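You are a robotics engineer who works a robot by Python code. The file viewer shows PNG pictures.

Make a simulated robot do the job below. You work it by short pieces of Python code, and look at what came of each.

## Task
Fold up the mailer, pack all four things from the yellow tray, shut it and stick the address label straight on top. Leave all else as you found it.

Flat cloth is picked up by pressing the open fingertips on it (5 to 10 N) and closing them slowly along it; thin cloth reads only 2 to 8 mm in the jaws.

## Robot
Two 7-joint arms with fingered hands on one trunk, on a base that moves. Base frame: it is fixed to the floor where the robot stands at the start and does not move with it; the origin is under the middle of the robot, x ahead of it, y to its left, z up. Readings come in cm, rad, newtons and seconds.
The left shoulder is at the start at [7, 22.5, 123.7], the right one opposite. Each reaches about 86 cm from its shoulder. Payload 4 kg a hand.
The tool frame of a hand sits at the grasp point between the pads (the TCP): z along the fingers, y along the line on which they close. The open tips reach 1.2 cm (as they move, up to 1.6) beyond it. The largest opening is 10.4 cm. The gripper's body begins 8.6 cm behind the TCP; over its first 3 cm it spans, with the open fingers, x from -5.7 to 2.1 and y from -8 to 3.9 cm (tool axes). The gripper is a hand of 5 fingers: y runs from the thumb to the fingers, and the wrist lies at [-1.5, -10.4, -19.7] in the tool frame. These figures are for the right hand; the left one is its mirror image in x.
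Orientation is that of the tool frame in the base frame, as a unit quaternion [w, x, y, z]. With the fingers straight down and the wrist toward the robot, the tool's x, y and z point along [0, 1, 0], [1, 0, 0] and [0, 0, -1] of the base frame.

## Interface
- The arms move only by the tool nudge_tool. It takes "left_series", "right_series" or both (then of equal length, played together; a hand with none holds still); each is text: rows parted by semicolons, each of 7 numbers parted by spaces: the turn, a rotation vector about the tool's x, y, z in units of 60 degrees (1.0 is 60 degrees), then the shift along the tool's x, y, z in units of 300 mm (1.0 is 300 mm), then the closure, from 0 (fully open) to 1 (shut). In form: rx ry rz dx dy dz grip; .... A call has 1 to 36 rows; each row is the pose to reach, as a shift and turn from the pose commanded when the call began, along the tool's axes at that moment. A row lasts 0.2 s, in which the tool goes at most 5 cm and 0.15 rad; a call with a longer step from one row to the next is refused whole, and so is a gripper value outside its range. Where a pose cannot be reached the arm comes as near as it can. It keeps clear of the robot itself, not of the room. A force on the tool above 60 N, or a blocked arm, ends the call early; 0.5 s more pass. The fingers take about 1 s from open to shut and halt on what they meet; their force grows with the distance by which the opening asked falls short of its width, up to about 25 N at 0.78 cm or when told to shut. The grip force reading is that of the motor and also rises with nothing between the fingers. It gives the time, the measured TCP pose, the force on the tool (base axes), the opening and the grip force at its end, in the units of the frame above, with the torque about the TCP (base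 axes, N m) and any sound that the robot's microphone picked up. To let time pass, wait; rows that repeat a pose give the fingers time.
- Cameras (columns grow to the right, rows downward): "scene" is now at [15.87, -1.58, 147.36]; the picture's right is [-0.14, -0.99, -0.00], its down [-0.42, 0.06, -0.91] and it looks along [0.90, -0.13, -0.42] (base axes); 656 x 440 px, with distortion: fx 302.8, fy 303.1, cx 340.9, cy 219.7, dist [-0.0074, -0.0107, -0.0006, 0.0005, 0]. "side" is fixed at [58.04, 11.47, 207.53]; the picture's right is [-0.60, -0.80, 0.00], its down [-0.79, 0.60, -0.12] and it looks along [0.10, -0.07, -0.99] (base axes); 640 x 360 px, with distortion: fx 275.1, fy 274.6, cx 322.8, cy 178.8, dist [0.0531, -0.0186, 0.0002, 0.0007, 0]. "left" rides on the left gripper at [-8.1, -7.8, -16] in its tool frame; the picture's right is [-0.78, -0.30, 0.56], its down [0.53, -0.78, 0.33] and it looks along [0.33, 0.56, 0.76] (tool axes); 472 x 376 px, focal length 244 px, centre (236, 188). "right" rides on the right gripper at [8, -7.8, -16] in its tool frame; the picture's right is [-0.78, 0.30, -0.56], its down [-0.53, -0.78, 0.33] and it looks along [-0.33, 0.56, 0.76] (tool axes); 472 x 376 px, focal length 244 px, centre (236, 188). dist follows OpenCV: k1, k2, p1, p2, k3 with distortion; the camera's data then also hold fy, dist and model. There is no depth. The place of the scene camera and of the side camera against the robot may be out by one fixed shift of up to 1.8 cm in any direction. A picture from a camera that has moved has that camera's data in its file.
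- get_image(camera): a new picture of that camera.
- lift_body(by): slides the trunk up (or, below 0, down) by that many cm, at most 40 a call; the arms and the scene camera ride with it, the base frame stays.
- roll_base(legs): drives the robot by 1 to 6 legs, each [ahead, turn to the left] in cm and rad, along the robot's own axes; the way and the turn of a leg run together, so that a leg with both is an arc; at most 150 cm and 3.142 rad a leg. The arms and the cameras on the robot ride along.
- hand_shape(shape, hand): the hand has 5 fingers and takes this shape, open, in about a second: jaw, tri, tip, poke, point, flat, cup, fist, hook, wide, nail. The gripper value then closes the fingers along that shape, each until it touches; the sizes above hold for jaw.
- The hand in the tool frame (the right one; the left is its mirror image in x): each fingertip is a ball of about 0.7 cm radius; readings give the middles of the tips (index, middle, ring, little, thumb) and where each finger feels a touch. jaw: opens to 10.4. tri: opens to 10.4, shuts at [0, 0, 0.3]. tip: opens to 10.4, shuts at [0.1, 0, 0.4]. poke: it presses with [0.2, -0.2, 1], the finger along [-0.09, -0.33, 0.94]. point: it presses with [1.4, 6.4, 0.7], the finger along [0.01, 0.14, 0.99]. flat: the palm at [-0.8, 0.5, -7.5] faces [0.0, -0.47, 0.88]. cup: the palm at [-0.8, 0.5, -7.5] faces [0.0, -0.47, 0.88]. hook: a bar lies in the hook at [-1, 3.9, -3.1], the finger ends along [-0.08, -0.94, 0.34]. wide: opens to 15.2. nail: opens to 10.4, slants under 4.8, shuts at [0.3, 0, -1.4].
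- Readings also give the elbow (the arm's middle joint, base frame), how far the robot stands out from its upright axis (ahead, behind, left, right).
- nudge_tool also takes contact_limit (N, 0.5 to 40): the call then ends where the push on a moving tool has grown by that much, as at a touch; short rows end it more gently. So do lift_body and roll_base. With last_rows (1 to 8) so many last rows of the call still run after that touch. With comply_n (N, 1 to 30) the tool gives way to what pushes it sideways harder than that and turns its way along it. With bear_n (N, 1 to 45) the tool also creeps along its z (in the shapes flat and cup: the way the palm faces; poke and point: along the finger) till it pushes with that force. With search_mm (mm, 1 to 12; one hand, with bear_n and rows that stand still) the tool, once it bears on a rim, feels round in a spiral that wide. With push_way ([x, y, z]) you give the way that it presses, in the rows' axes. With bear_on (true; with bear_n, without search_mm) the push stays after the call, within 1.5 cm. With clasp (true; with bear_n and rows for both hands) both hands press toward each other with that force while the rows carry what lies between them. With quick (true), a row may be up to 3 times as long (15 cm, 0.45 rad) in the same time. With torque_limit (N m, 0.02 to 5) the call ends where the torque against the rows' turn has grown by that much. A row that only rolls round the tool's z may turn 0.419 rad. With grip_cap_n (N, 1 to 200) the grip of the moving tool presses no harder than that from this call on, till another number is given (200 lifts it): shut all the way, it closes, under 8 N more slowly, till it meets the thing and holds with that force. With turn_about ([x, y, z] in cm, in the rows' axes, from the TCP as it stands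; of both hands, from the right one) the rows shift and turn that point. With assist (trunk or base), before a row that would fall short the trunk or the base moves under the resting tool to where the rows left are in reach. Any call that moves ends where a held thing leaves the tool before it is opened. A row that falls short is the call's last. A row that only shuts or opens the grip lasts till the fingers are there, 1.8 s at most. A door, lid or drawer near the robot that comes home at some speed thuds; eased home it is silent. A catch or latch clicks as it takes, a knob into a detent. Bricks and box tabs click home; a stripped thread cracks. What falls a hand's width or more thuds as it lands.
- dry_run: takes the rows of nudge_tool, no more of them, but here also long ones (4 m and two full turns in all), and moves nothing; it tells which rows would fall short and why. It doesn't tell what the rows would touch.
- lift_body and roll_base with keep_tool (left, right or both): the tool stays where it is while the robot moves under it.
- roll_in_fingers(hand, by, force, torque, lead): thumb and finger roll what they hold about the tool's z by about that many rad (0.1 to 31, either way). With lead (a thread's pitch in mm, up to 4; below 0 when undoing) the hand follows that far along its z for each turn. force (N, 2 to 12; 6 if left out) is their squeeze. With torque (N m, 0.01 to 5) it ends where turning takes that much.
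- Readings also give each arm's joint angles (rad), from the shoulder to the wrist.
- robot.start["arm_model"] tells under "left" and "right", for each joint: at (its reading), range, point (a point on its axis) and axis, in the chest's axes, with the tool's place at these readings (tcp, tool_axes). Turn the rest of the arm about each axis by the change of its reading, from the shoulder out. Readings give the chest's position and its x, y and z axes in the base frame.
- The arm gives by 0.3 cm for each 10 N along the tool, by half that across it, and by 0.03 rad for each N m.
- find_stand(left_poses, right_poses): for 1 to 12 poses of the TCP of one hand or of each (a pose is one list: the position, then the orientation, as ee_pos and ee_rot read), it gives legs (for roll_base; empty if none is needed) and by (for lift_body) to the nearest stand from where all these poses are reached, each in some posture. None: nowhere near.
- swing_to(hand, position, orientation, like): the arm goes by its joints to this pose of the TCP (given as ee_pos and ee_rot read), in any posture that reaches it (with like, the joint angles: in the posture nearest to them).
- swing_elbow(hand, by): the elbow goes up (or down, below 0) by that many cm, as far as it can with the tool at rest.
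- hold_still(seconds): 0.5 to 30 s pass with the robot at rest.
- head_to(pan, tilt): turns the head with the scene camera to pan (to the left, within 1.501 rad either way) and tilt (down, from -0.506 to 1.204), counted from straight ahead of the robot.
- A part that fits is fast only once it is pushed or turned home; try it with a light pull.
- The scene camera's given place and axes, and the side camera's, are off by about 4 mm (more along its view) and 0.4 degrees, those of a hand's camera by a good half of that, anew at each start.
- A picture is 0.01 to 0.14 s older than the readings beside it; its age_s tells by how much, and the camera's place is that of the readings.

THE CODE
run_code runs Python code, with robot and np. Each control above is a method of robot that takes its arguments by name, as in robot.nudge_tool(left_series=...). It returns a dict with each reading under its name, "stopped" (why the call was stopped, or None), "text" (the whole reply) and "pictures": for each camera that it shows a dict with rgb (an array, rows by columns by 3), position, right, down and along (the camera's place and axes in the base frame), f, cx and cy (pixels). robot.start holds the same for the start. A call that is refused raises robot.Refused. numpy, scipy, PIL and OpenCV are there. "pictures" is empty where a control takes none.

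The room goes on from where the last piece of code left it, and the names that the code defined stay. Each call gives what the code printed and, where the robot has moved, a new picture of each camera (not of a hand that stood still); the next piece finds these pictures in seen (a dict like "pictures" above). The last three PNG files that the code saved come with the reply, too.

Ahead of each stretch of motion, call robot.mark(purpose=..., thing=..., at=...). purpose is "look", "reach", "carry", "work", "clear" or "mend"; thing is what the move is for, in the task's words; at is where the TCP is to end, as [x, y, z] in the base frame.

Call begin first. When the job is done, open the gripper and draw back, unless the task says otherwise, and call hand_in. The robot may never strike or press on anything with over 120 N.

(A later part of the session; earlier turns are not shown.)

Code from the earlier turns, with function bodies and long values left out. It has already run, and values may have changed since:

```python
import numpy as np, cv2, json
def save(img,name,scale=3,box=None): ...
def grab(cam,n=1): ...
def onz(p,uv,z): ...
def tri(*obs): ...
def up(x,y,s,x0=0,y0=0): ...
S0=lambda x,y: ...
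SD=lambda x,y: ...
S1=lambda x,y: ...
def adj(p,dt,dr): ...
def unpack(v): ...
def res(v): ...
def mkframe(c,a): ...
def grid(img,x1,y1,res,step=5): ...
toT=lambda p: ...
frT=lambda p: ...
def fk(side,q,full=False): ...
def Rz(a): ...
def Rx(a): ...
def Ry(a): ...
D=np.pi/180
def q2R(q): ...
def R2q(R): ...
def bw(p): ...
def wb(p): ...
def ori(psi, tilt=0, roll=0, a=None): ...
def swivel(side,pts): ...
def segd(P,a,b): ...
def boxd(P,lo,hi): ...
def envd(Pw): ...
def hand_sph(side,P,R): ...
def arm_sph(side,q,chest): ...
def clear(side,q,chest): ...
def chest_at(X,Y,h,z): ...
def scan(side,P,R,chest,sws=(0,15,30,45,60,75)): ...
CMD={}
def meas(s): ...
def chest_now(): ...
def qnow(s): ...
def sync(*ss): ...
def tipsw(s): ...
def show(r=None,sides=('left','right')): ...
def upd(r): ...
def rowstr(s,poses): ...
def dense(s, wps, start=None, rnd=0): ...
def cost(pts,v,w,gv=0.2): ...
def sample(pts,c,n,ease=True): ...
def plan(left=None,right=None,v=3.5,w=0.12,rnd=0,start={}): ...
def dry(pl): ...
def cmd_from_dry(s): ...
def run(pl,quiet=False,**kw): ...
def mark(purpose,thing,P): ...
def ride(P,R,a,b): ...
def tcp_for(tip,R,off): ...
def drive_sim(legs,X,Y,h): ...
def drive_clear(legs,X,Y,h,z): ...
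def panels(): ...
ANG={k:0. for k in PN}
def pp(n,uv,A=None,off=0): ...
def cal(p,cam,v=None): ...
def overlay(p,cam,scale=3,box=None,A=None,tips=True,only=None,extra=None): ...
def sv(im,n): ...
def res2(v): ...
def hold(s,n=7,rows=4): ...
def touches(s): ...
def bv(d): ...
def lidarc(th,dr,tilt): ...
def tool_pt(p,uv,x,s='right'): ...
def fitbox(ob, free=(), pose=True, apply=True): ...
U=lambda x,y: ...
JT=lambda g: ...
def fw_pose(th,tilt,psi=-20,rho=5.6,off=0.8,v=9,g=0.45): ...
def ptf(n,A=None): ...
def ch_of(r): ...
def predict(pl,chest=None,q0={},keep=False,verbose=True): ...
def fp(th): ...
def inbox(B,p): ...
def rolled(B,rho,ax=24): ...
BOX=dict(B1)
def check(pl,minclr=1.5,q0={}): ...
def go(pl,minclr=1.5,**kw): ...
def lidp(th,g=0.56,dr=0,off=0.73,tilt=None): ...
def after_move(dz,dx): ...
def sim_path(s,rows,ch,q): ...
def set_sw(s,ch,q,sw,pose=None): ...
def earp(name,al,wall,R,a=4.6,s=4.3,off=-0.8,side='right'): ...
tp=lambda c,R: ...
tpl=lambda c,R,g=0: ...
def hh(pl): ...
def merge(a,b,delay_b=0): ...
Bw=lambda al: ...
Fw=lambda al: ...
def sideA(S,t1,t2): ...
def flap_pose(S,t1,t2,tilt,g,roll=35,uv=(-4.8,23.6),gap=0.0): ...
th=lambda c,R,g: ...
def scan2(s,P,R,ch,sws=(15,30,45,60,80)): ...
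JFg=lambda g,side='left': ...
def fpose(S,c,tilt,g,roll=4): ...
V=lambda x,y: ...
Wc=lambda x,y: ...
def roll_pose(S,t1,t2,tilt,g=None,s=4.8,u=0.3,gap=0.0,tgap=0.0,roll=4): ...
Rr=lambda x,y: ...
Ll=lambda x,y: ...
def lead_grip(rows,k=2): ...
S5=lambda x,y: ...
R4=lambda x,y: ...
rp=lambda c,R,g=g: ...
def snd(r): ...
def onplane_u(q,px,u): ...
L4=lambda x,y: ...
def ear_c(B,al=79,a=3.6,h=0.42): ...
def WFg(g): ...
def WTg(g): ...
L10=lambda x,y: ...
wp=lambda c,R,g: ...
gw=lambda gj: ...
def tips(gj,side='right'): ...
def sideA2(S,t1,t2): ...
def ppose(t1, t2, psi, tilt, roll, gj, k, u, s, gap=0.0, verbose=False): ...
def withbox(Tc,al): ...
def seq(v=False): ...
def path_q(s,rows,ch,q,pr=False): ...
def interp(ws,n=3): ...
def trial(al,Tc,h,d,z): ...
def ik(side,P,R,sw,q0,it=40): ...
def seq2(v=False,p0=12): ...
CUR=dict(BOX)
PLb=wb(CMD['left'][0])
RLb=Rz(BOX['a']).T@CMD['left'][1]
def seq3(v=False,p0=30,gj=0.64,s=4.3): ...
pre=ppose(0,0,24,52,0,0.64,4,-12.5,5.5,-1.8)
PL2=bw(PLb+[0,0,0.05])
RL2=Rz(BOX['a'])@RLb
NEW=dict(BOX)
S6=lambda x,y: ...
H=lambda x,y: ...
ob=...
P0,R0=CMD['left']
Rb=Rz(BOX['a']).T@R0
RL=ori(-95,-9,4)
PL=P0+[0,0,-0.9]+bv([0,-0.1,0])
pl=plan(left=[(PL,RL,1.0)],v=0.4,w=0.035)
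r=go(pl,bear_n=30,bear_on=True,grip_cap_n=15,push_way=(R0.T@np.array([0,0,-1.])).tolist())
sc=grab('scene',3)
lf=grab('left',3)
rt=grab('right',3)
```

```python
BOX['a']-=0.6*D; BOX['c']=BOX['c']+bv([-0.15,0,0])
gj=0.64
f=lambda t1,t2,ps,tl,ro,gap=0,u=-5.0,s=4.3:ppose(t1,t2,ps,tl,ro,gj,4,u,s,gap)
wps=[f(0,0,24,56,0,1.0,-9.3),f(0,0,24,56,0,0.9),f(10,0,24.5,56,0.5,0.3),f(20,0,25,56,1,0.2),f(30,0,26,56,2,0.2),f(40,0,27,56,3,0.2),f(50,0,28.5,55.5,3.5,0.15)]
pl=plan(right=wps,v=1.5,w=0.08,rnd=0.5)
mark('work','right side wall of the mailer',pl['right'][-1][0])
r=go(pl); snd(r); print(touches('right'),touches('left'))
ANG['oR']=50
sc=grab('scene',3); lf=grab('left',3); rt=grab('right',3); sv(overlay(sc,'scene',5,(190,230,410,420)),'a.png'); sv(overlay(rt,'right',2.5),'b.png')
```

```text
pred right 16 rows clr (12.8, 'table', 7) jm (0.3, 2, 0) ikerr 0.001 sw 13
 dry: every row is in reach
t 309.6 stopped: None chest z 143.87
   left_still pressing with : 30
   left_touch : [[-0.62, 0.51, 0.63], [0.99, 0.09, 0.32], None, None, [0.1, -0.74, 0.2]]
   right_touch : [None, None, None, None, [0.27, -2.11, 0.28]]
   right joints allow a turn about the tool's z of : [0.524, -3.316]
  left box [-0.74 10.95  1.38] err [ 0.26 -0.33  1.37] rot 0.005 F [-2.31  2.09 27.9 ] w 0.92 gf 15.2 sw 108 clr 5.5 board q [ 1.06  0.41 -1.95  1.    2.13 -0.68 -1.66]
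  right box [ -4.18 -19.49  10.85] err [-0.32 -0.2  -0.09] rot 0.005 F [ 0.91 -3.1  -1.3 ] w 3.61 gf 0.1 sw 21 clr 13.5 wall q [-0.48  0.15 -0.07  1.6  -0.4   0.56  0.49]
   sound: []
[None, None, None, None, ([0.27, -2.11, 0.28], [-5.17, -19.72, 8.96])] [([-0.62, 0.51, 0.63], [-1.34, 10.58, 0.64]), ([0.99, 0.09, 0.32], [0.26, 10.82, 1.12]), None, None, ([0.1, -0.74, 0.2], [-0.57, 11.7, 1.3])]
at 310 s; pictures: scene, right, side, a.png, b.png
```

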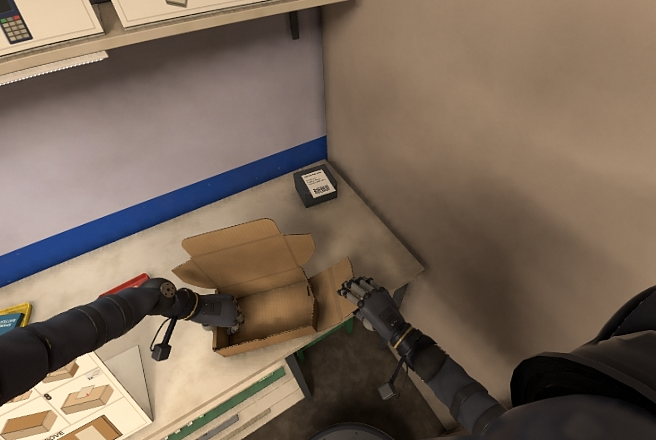

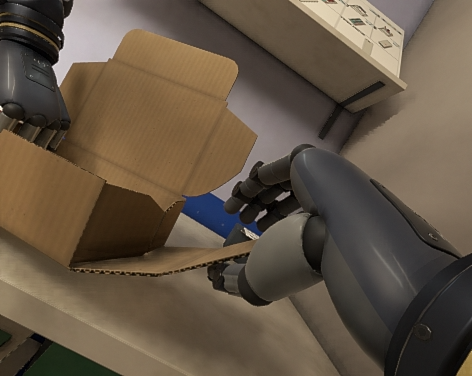

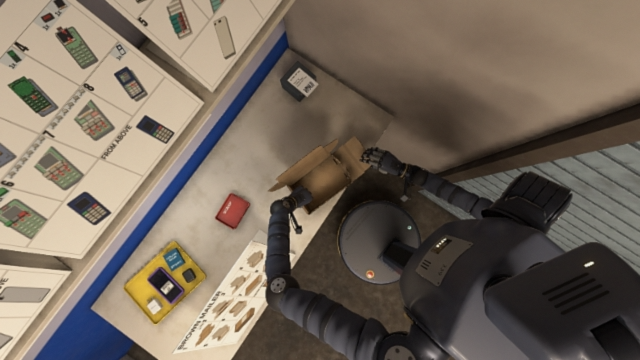

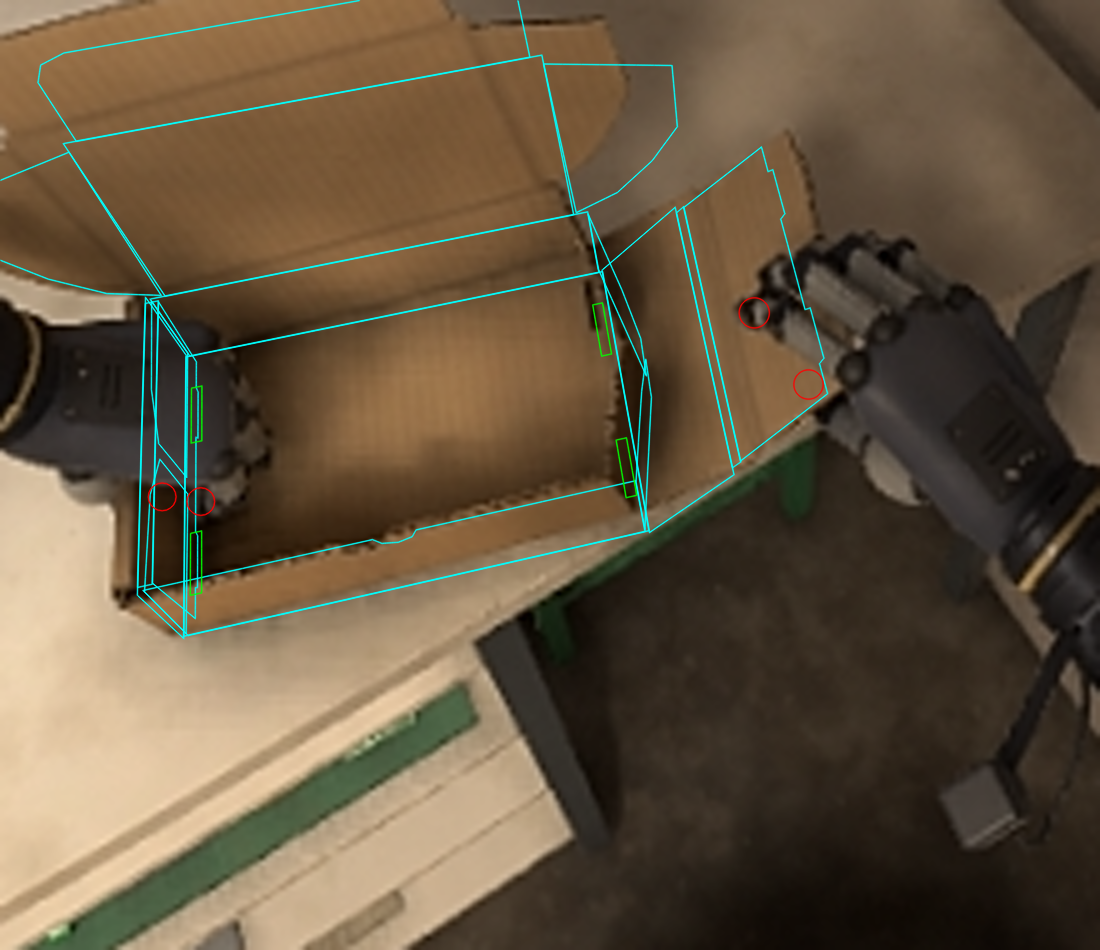

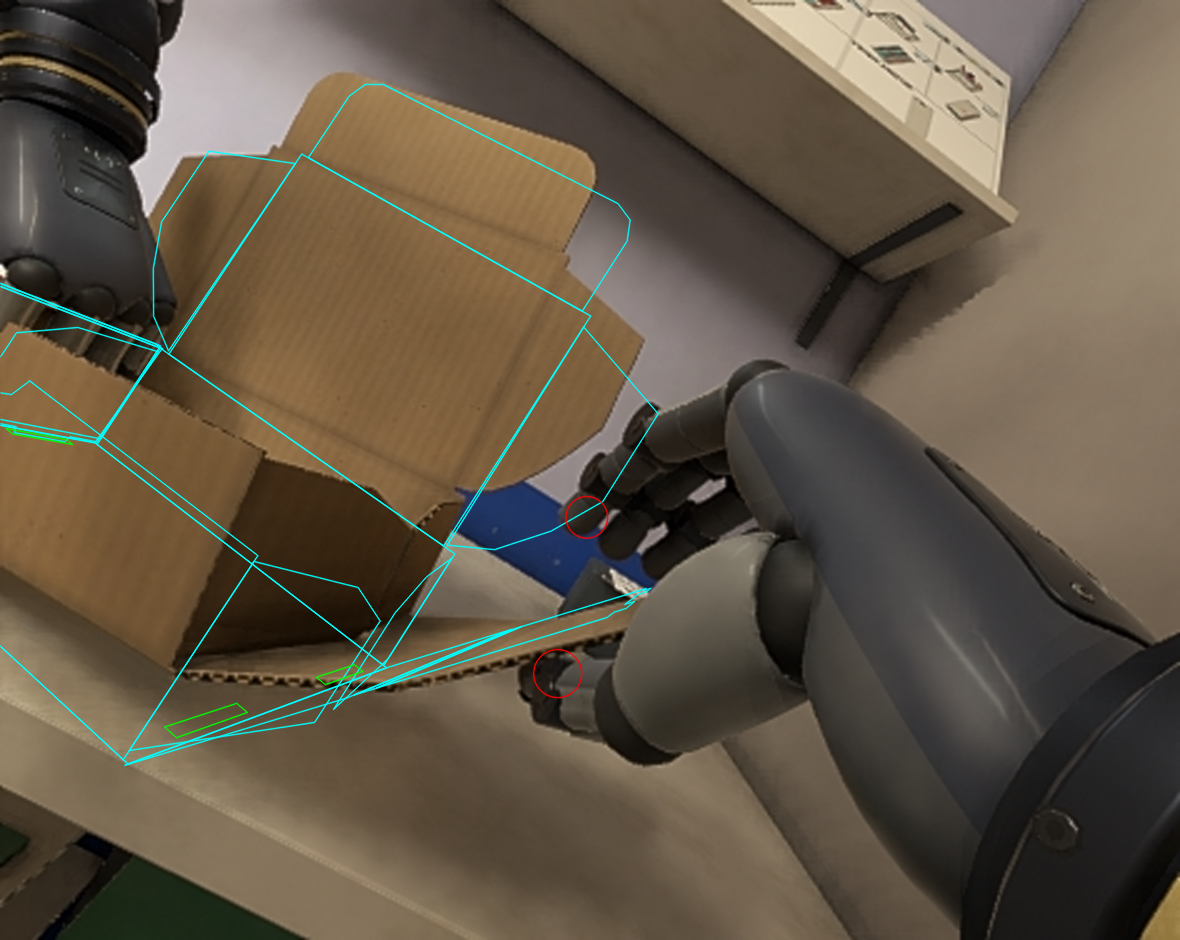

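```python
ob=[(rt,'right','base',(-7.5,-11.5),H(178,672)),(rt,'right','F',(-14.2,-11.3),H(265,453)),(rt,'right','oR',(-7.5,-18.45),H(385,688)),(rt,'right','dR',(26,-16.45),H(643,340)),(rt,'right','dL',(26,16.45),H(183,157)),
(sc,'scene','iR',(6.8,-25.7),S6(787,130)),(sc,'scene','dR',(26,-16.45),S6(603,18)),(sc,'scene','oL',(-7.5,18.45),S6(115,598)),(sc,'scene','base',(-7.5,11.6),S6(180,637))]
B0=dict(BOX); A0=dict(ANG); ANG.update(roll=-9,z=1.8,oR=20,sR=10,iR=10)
fitbox(ob,free=('roll','z','oR','sR+iR','F','B'))
Rp_,tp_=ptf('iR'); print('tips in panel frame',np.round((wb(tipsw('right'))-tp_)@Rp_+[0,19.1,0],1))
sv(overlay(sc,'scene',5,(190,210,410,400)),'a.png'); sv(overlay(rt,'right',2.5),'b.png'); sv(overlay(lf,'left',2.5),'c.png')
BR=dict(BOX); AR=dict(ANG); BOX.update(B0); ANG.update(A0)
```

```text
centre [68.8   5.88] T [ 67.01 -16.65] ang T -18.89 shift [0.2  0.34] {'roll': np.float64(-7.4), 'z': np.float64(1.3), 'oR': np.float64(23.0), 'sR+iR': np.float64(7.9), 'F': np.float64(85.3), 'B': np.float64(87.5)} res [[-1.1, -1.3], [-0.0, 0.3], [5.9, 0.0], [0.1, 0.7], [-0.2, 0.3], [-0.1, 0.4], [-0.2, 0.6], [0.2, -0.0], [-0.4, -0.2]]
tips in panel frame [[-3.2 -4.7  3.8]
 [-2.3 -5.6  2.7]
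 [-1.7 -6.9  1.7]
 [-1.6 -8.7  1. ]
 [-5.4 -3.1 -0.6]]
at 310 s; pictures: a.png, b.png, c.png
```

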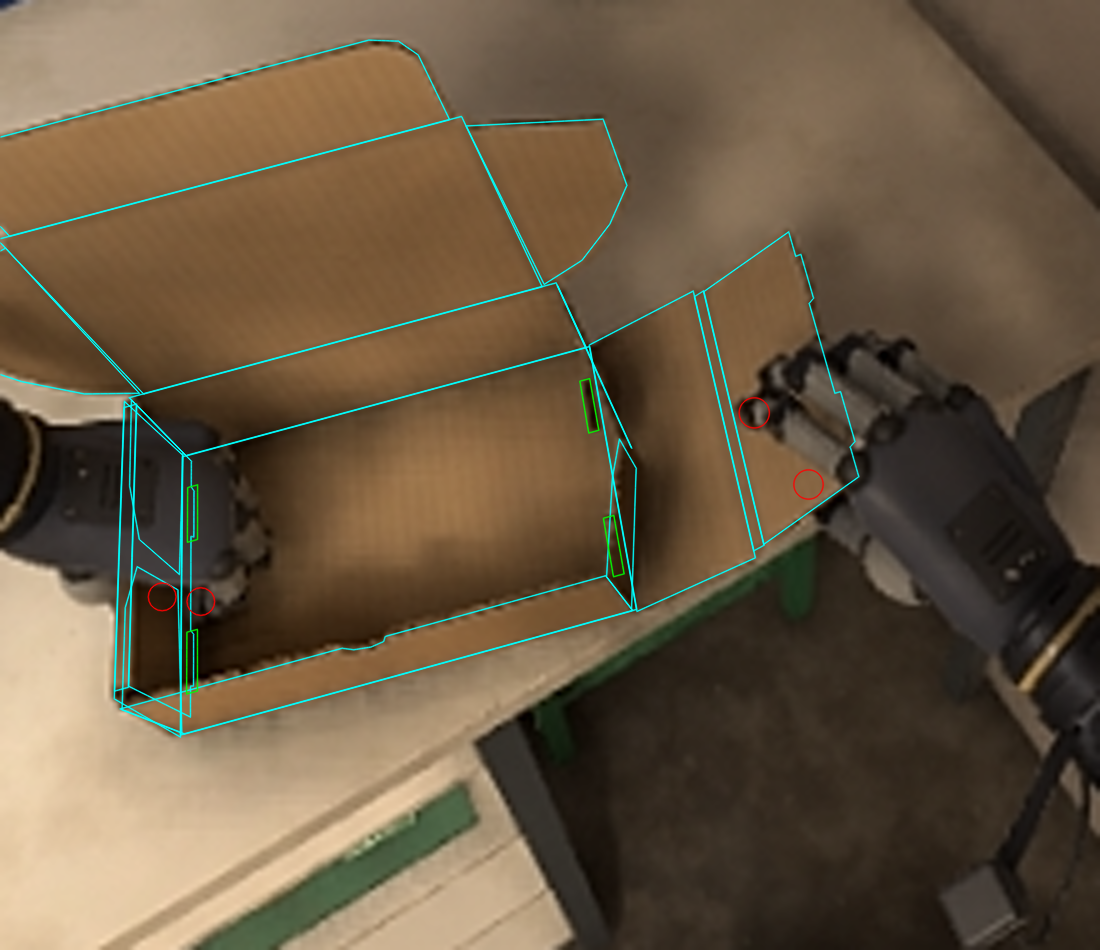

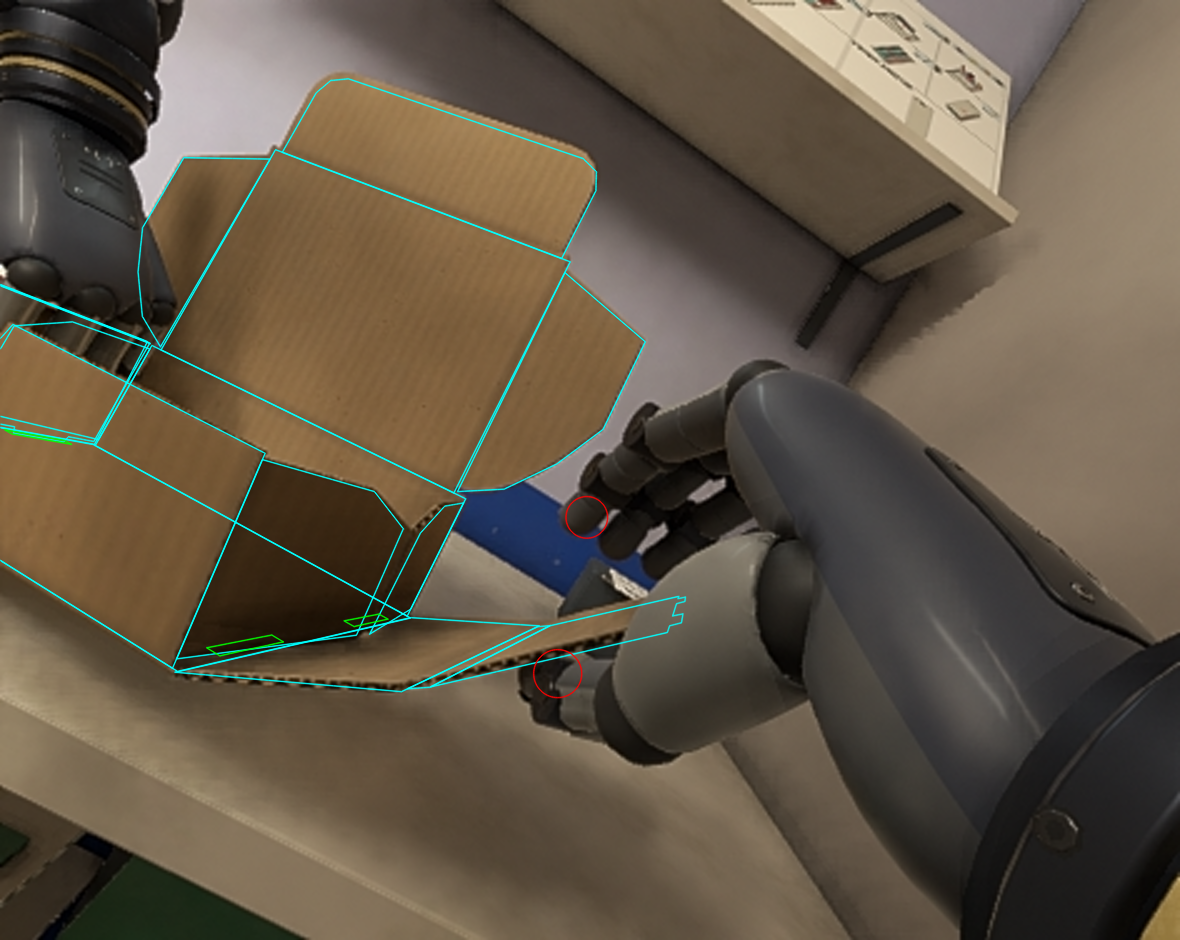

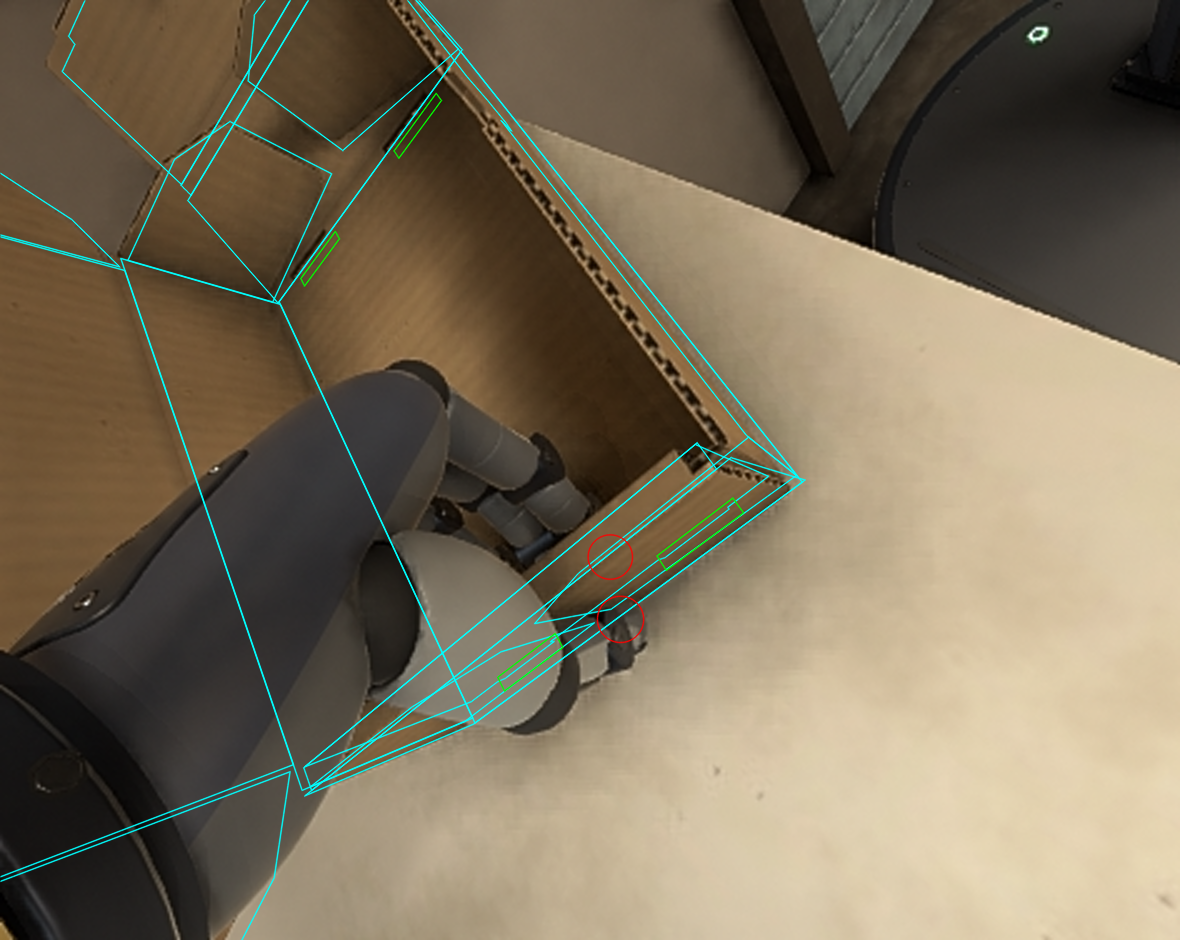

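```python
wps=[f(60,0,30,57,4,0.1,s=4.5),f(70,0,32,59,5,0.1,s=4.6),f(80,0,33,60,6,0.05,s=4.7),f(90,0,34,60,6,0,s=4.7),f(90,10,34,58,6,0,s=4.7)]
pl=plan(right=wps,v=1.4,w=0.08,rnd=0.4)
mark('work','right side wall of the mailer',pl['right'][-1][0])
r=go(pl); snd(r); print(touches('right'),touches('left'))
ANG.update(sideA2('R',90,10))
sc=grab('scene',3); lf=grab('left',3); rt=grab('right',3); sv(overlay(sc,'scene',5,(190,210,410,400)),'a.png'); sv(overlay(rt,'right',2.5),'b.png')
```

```text
pred right 9 rows clr (12.9, 'wall', 3) jm (0.55, 2, 8) ikerr 0.001 sw 6
 dry: every row is in reach
t 311.9 stopped: None chest z 143.87
   left_still pressing with : 30
   left_touch : [[-0.7, 0.42, 0.63], [1.01, 0.07, 0.27], None, None, [0.03, -0.83, 0.23]]
   right_touch : [None, [-1.4, 2.5, 0.17], None, None, [0.1, -2.58, 0.79]]
   right joints allow a turn about the tool's z of : [0.524, -4.538]
  left box [-0.74 10.9   1.34] err [ 0.26 -0.38  1.33] rot 0.004 F [-1.6 -0.7 28.9] w 0.93 gf 15.0 sw 108 clr 5.6 board q [ 1.06  0.41 -1.95  1.    2.13 -0.68 -1.65]
  right box [ -4.39 -10.98  14.8 ] err [-0.4  -0.2  -0.07] rot 0.008 F [ 0.01 -1.8  -0.9 ] w 3.62 gf 2.1 sw 7 clr 13.3 wall q [-0.41  0.16 -0.24  1.68 -0.45  0.47  0.52]
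   sound: []
[None, ([-1.4, 2.5, 0.17], [-2.31, -11.21, 16.76]), None, None, ([0.1, -2.58, 0.79], [-5.07, -11.24, 12.2])] [([-0.7, 0.42, 0.63], [-1.42, 10.63, 0.61]), ([1.01, 0.07, 0.27], [0.28, 10.78, 1.13]), None, None, ([0.03, -0.83, 0.23], [-0.63, 11.75, 1.24])]
at 312 s; pictures: scene, right, side, a.png, b.png
```

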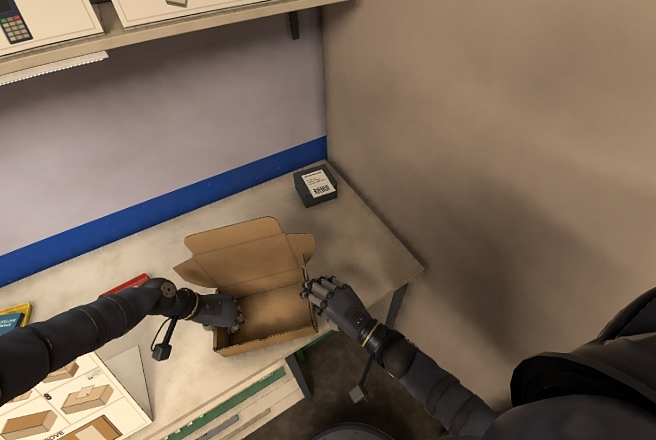

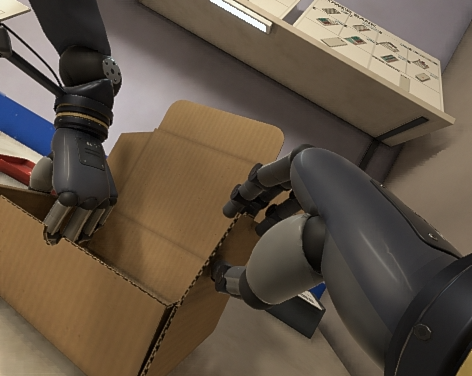

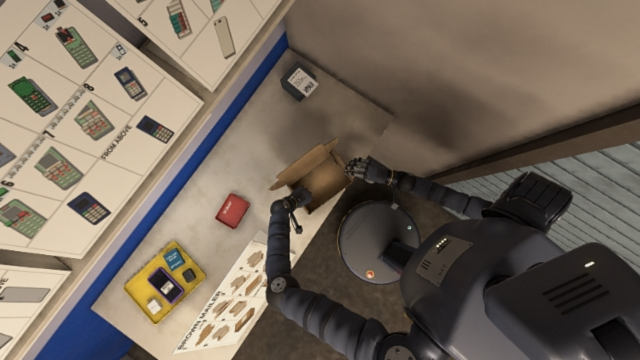

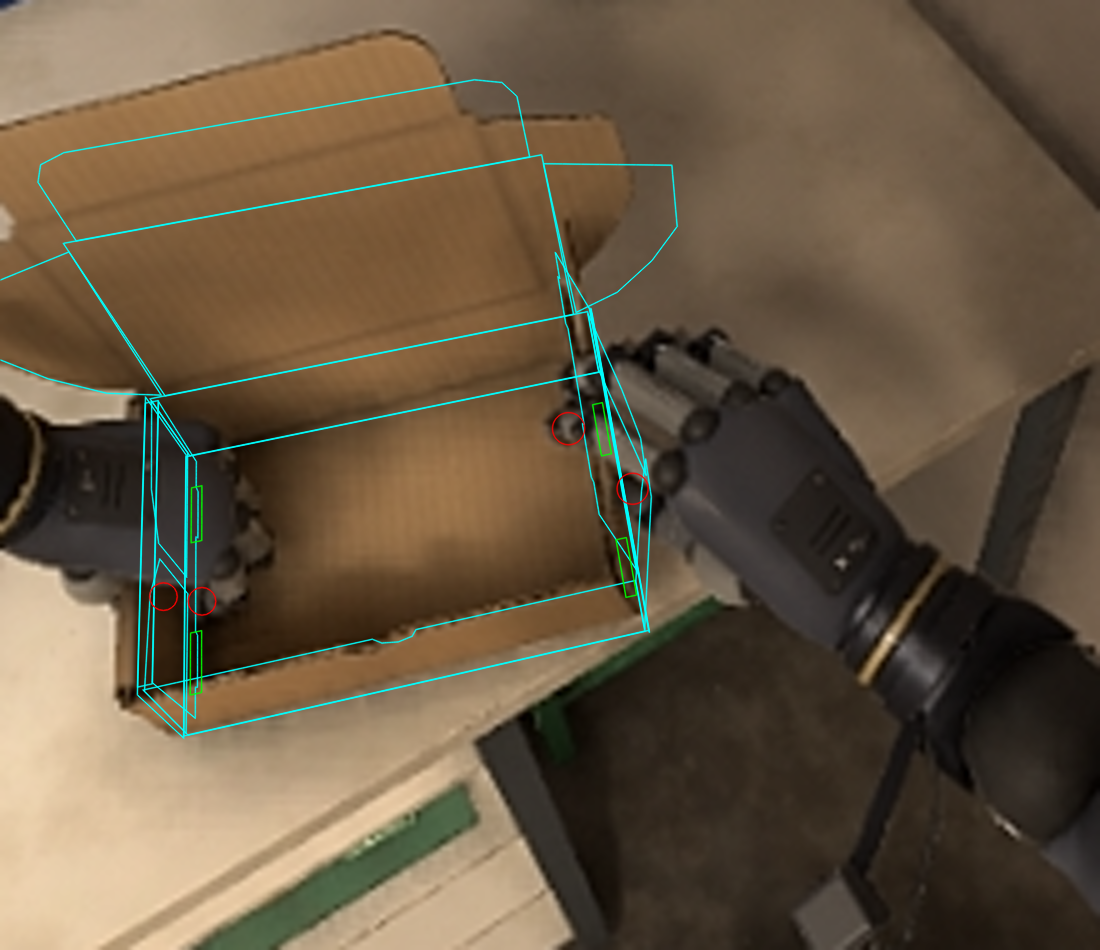

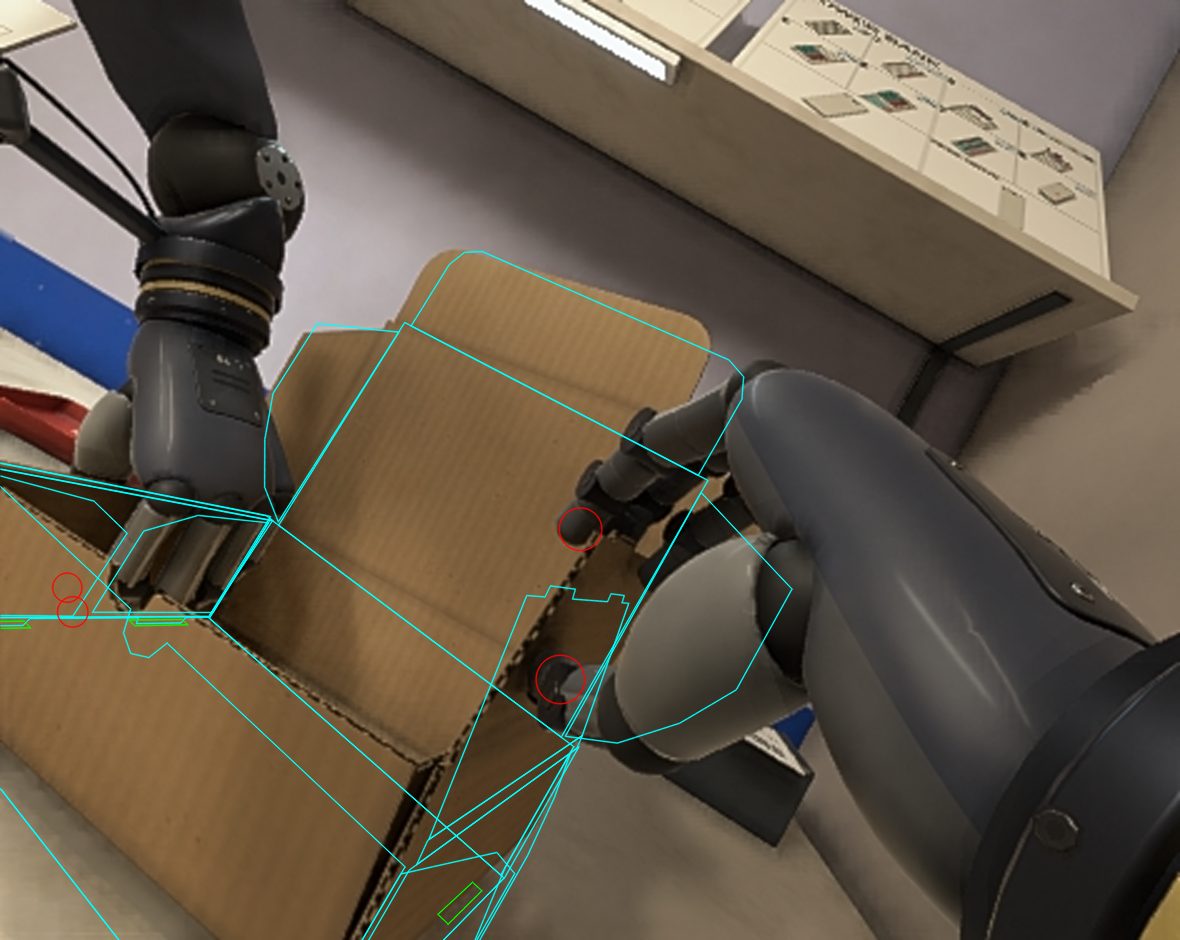

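```python
CMD['left']=cmd_from_dry('left'); P0,R0=CMD['left']
tipL=np.array([-0.3,0.75,0.35]); c=P0+R0@tipL
RL=ori(-95,-20,4); PL=c-RL@tipL
pl=plan(left=[(PL,RL,1.0)],right=[f(86,0,34,60,6,0,s=4.5)],v=0.5,w=0.03)
hh(pl)
mark('mend','mailer (set it flat again)',PL)
r=go(pl); snd(r); print(touches('right'),touches('left'))
ANG.update(sideA2('R',86,0))
sc=grab('scene',3); lf=grab('left',3); rt=grab('right',3); sv(overlay(sc,'scene',5,(190,210,410,400)),'a.png'); sv(overlay(rt,'right',2.5),'b.png')
```

```text
hand-hand (18.2, 0, (np.int64(9), np.int64(12)))
 pred left 9 rows clr (5.4, 'board', 0) jm (0.4, 3, 8) ikerr 0.001 sw 117
 pred right 9 rows clr (13.1, 'wall', 8) jm (0.55, 2, 0) ikerr 0.000 sw 11
 dry: every row is in reach
t 314.8 stopped: None chest z 143.97
   left_touch : [[-0.83, 0.47, 0.78], None, None, None, [-0.23, -2.35, -5.09]]
   right_touch : [None, None, None, None, [0.37, -3.13, 1.36]]
   left joints allow a turn about the tool's z of : [0.873, -0.175]
   right joints allow a turn about the tool's z of : [0.524, -3.316]
  left box [-0.85 10.71  1.37] err [ 0.15 -0.48  1.28] rot 0.000 F [ 0.1  1.4 26.2] w 1.0 gf 14.7 sw 115 clr 8.8 board q [ 1.16  0.34 -2.14  1.08  1.95 -0.58 -1.35]
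  right box [ -4.17 -12.6   14.55] err [-0.1  -0.04 -0.01] rot 0.002 F [-1.2  0.2  0. ] w 3.66 gf 0.0 sw 11 clr 13.2 wall q [-0.41  0.17 -0.2   1.64 -0.42  0.55  0.52]
   sound: []
[None, None, None, None, ([0.37, -3.13, 1.36], [-4.81, -12.42, 11.18])] [([-0.83, 0.47, 0.78], [-1.63, 10.58, 0.43]), None, None, None, ([-0.23, -2.35, -5.09], [-1.41, 11.45, 6.9])]
at 315 s; pictures: scene, right, left, side, a.png, b.png
```

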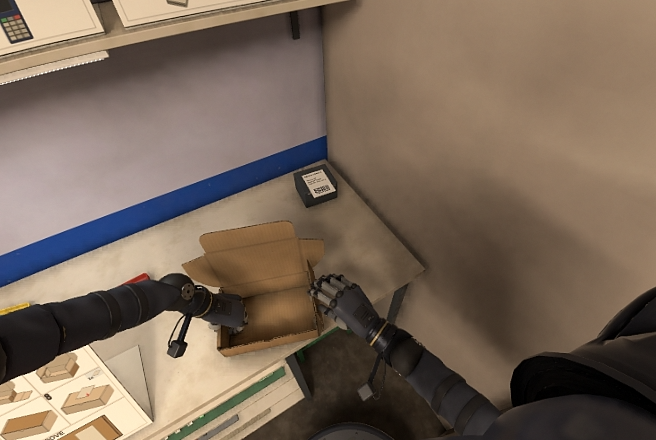

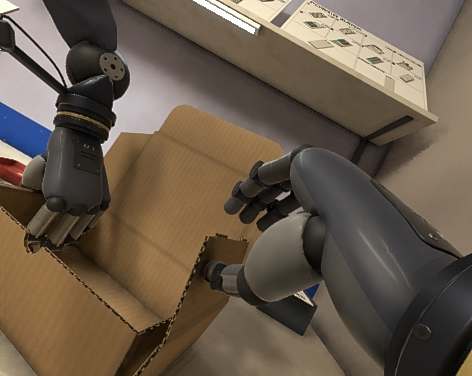

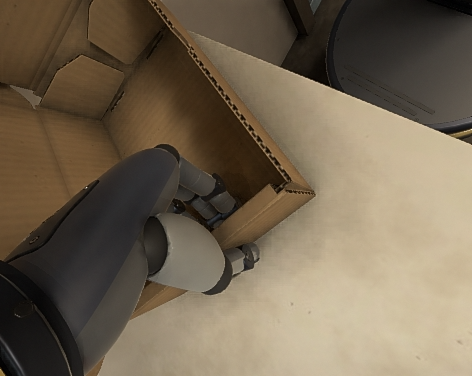

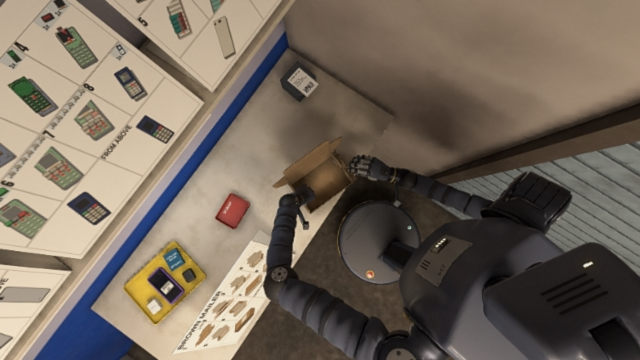

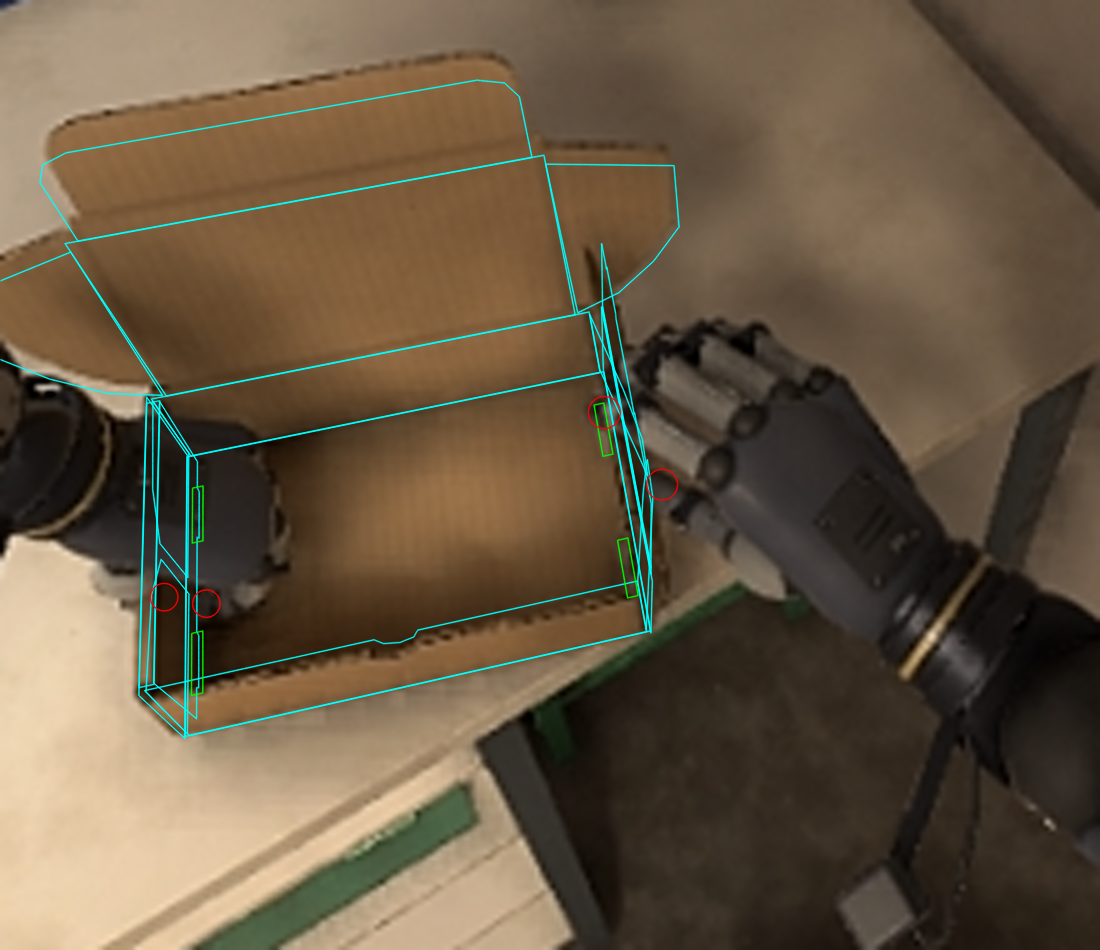

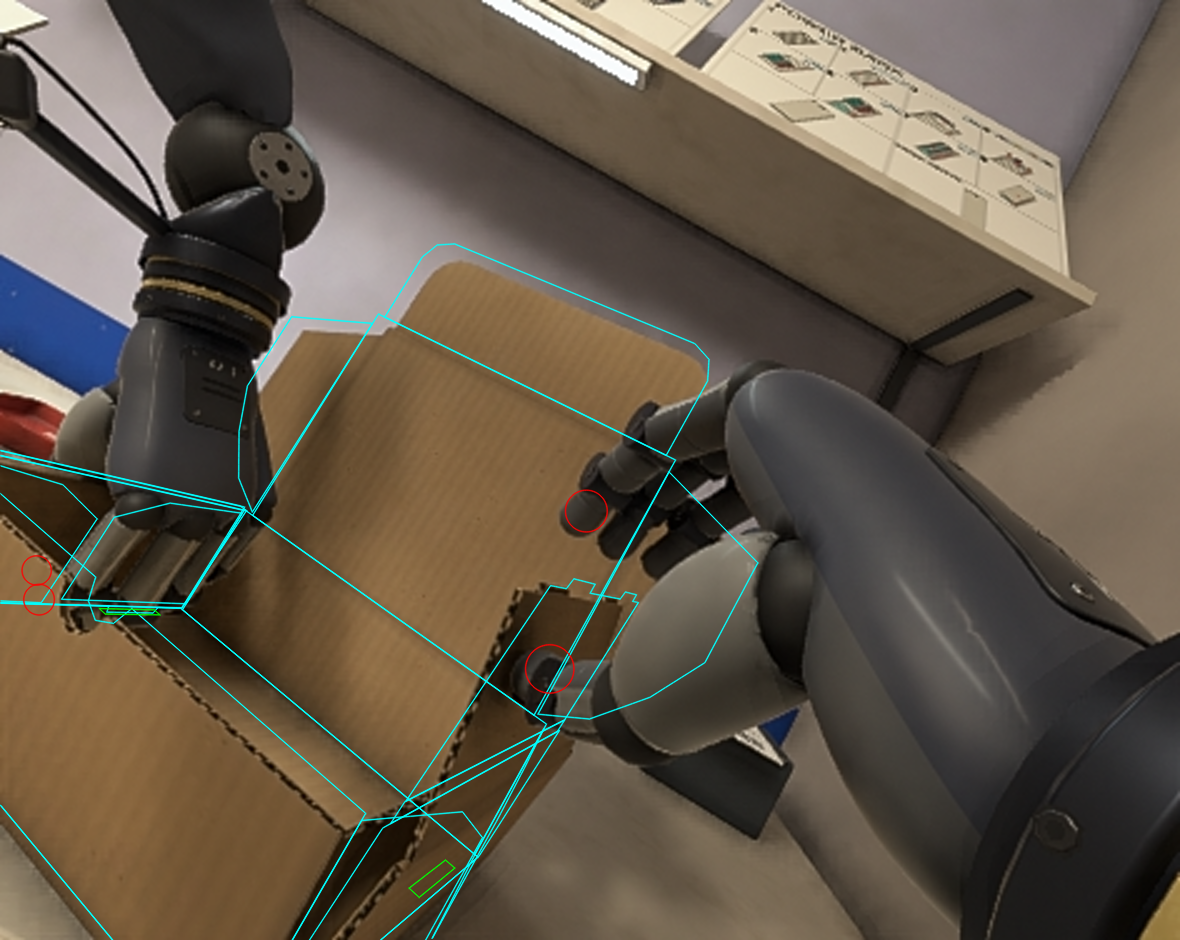

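```python
S7=lambda x,y:up(x,y,5,190,210)
ob=[(rt,'right','F',(-14.2,-11.3),H(345,828)),(rt,'right','oR',(-7.5,-18.45),H(408,868)),(rt,'right','iR',(-6.8,-25.7),H(516,592)),(rt,'right','dL',(26,16.45),H(304,332)),(rt,'right','F',(-13.2,0),H(80,628)),
(sc,'scene','iR',(6.8,-25.7),S7(586,246)),(sc,'scene','dR',(26,-16.45),S7(667,147)),(sc,'scene','oL',(-7.5,18.45),S7(135,702)),(sc,'scene','base',(-7.5,11.6),S7(183,738)),(sc,'scene','base',(-7.5,-11.5),S7(650,634)),(sc,'scene','base',(3.95,-10.9),S7(604,428))]
ANG.update(oR=80,sR=8,iR=8)
fitbox(ob,free=('oR','sR+iR','F','B'))
Rp_,tp_=ptf('iR'); print('tips in panel frame',np.round((wb(tipsw('right'))-tp_)@Rp_+[0,19.1,0],1))
sv(overlay(sc,'scene',5,(190,210,410,400)),'a.png'); sv(overlay(rt,'right',2.5),'b.png'); sv(overlay(lf,'left',2.5),'c.png')
```

```text
centre [68.49  5.44] T [ 66.57 -16.97] ang T -19.23 shift [-0.11 -0.11] {'oR': np.float64(76.2), 'sR+iR': np.float64(13.5), 'F': np.float64(85.1), 'B': np.float64(85.5)} res [[0.6, -1.1], [0.6, 0.1], [0.3, -3.1], [0.8, -1.5], [-2.2, -2.2], [0.3, 1.5], [0.7, -0.2], [1.4, -1.3], [0.3, 0.1], [0.3, 0.0], [0.1, 0.5]]
tips in panel frame [[-3.1 -9.3 -0.1]
 [-1.9 -9.  -1.4]
 [-1.2 -8.8 -2.7]
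 [-1.  -9.  -4.7]
 [-4.9 -4.4 -1. ]]
at 315 s; pictures: a.png, b.png, c.png
```

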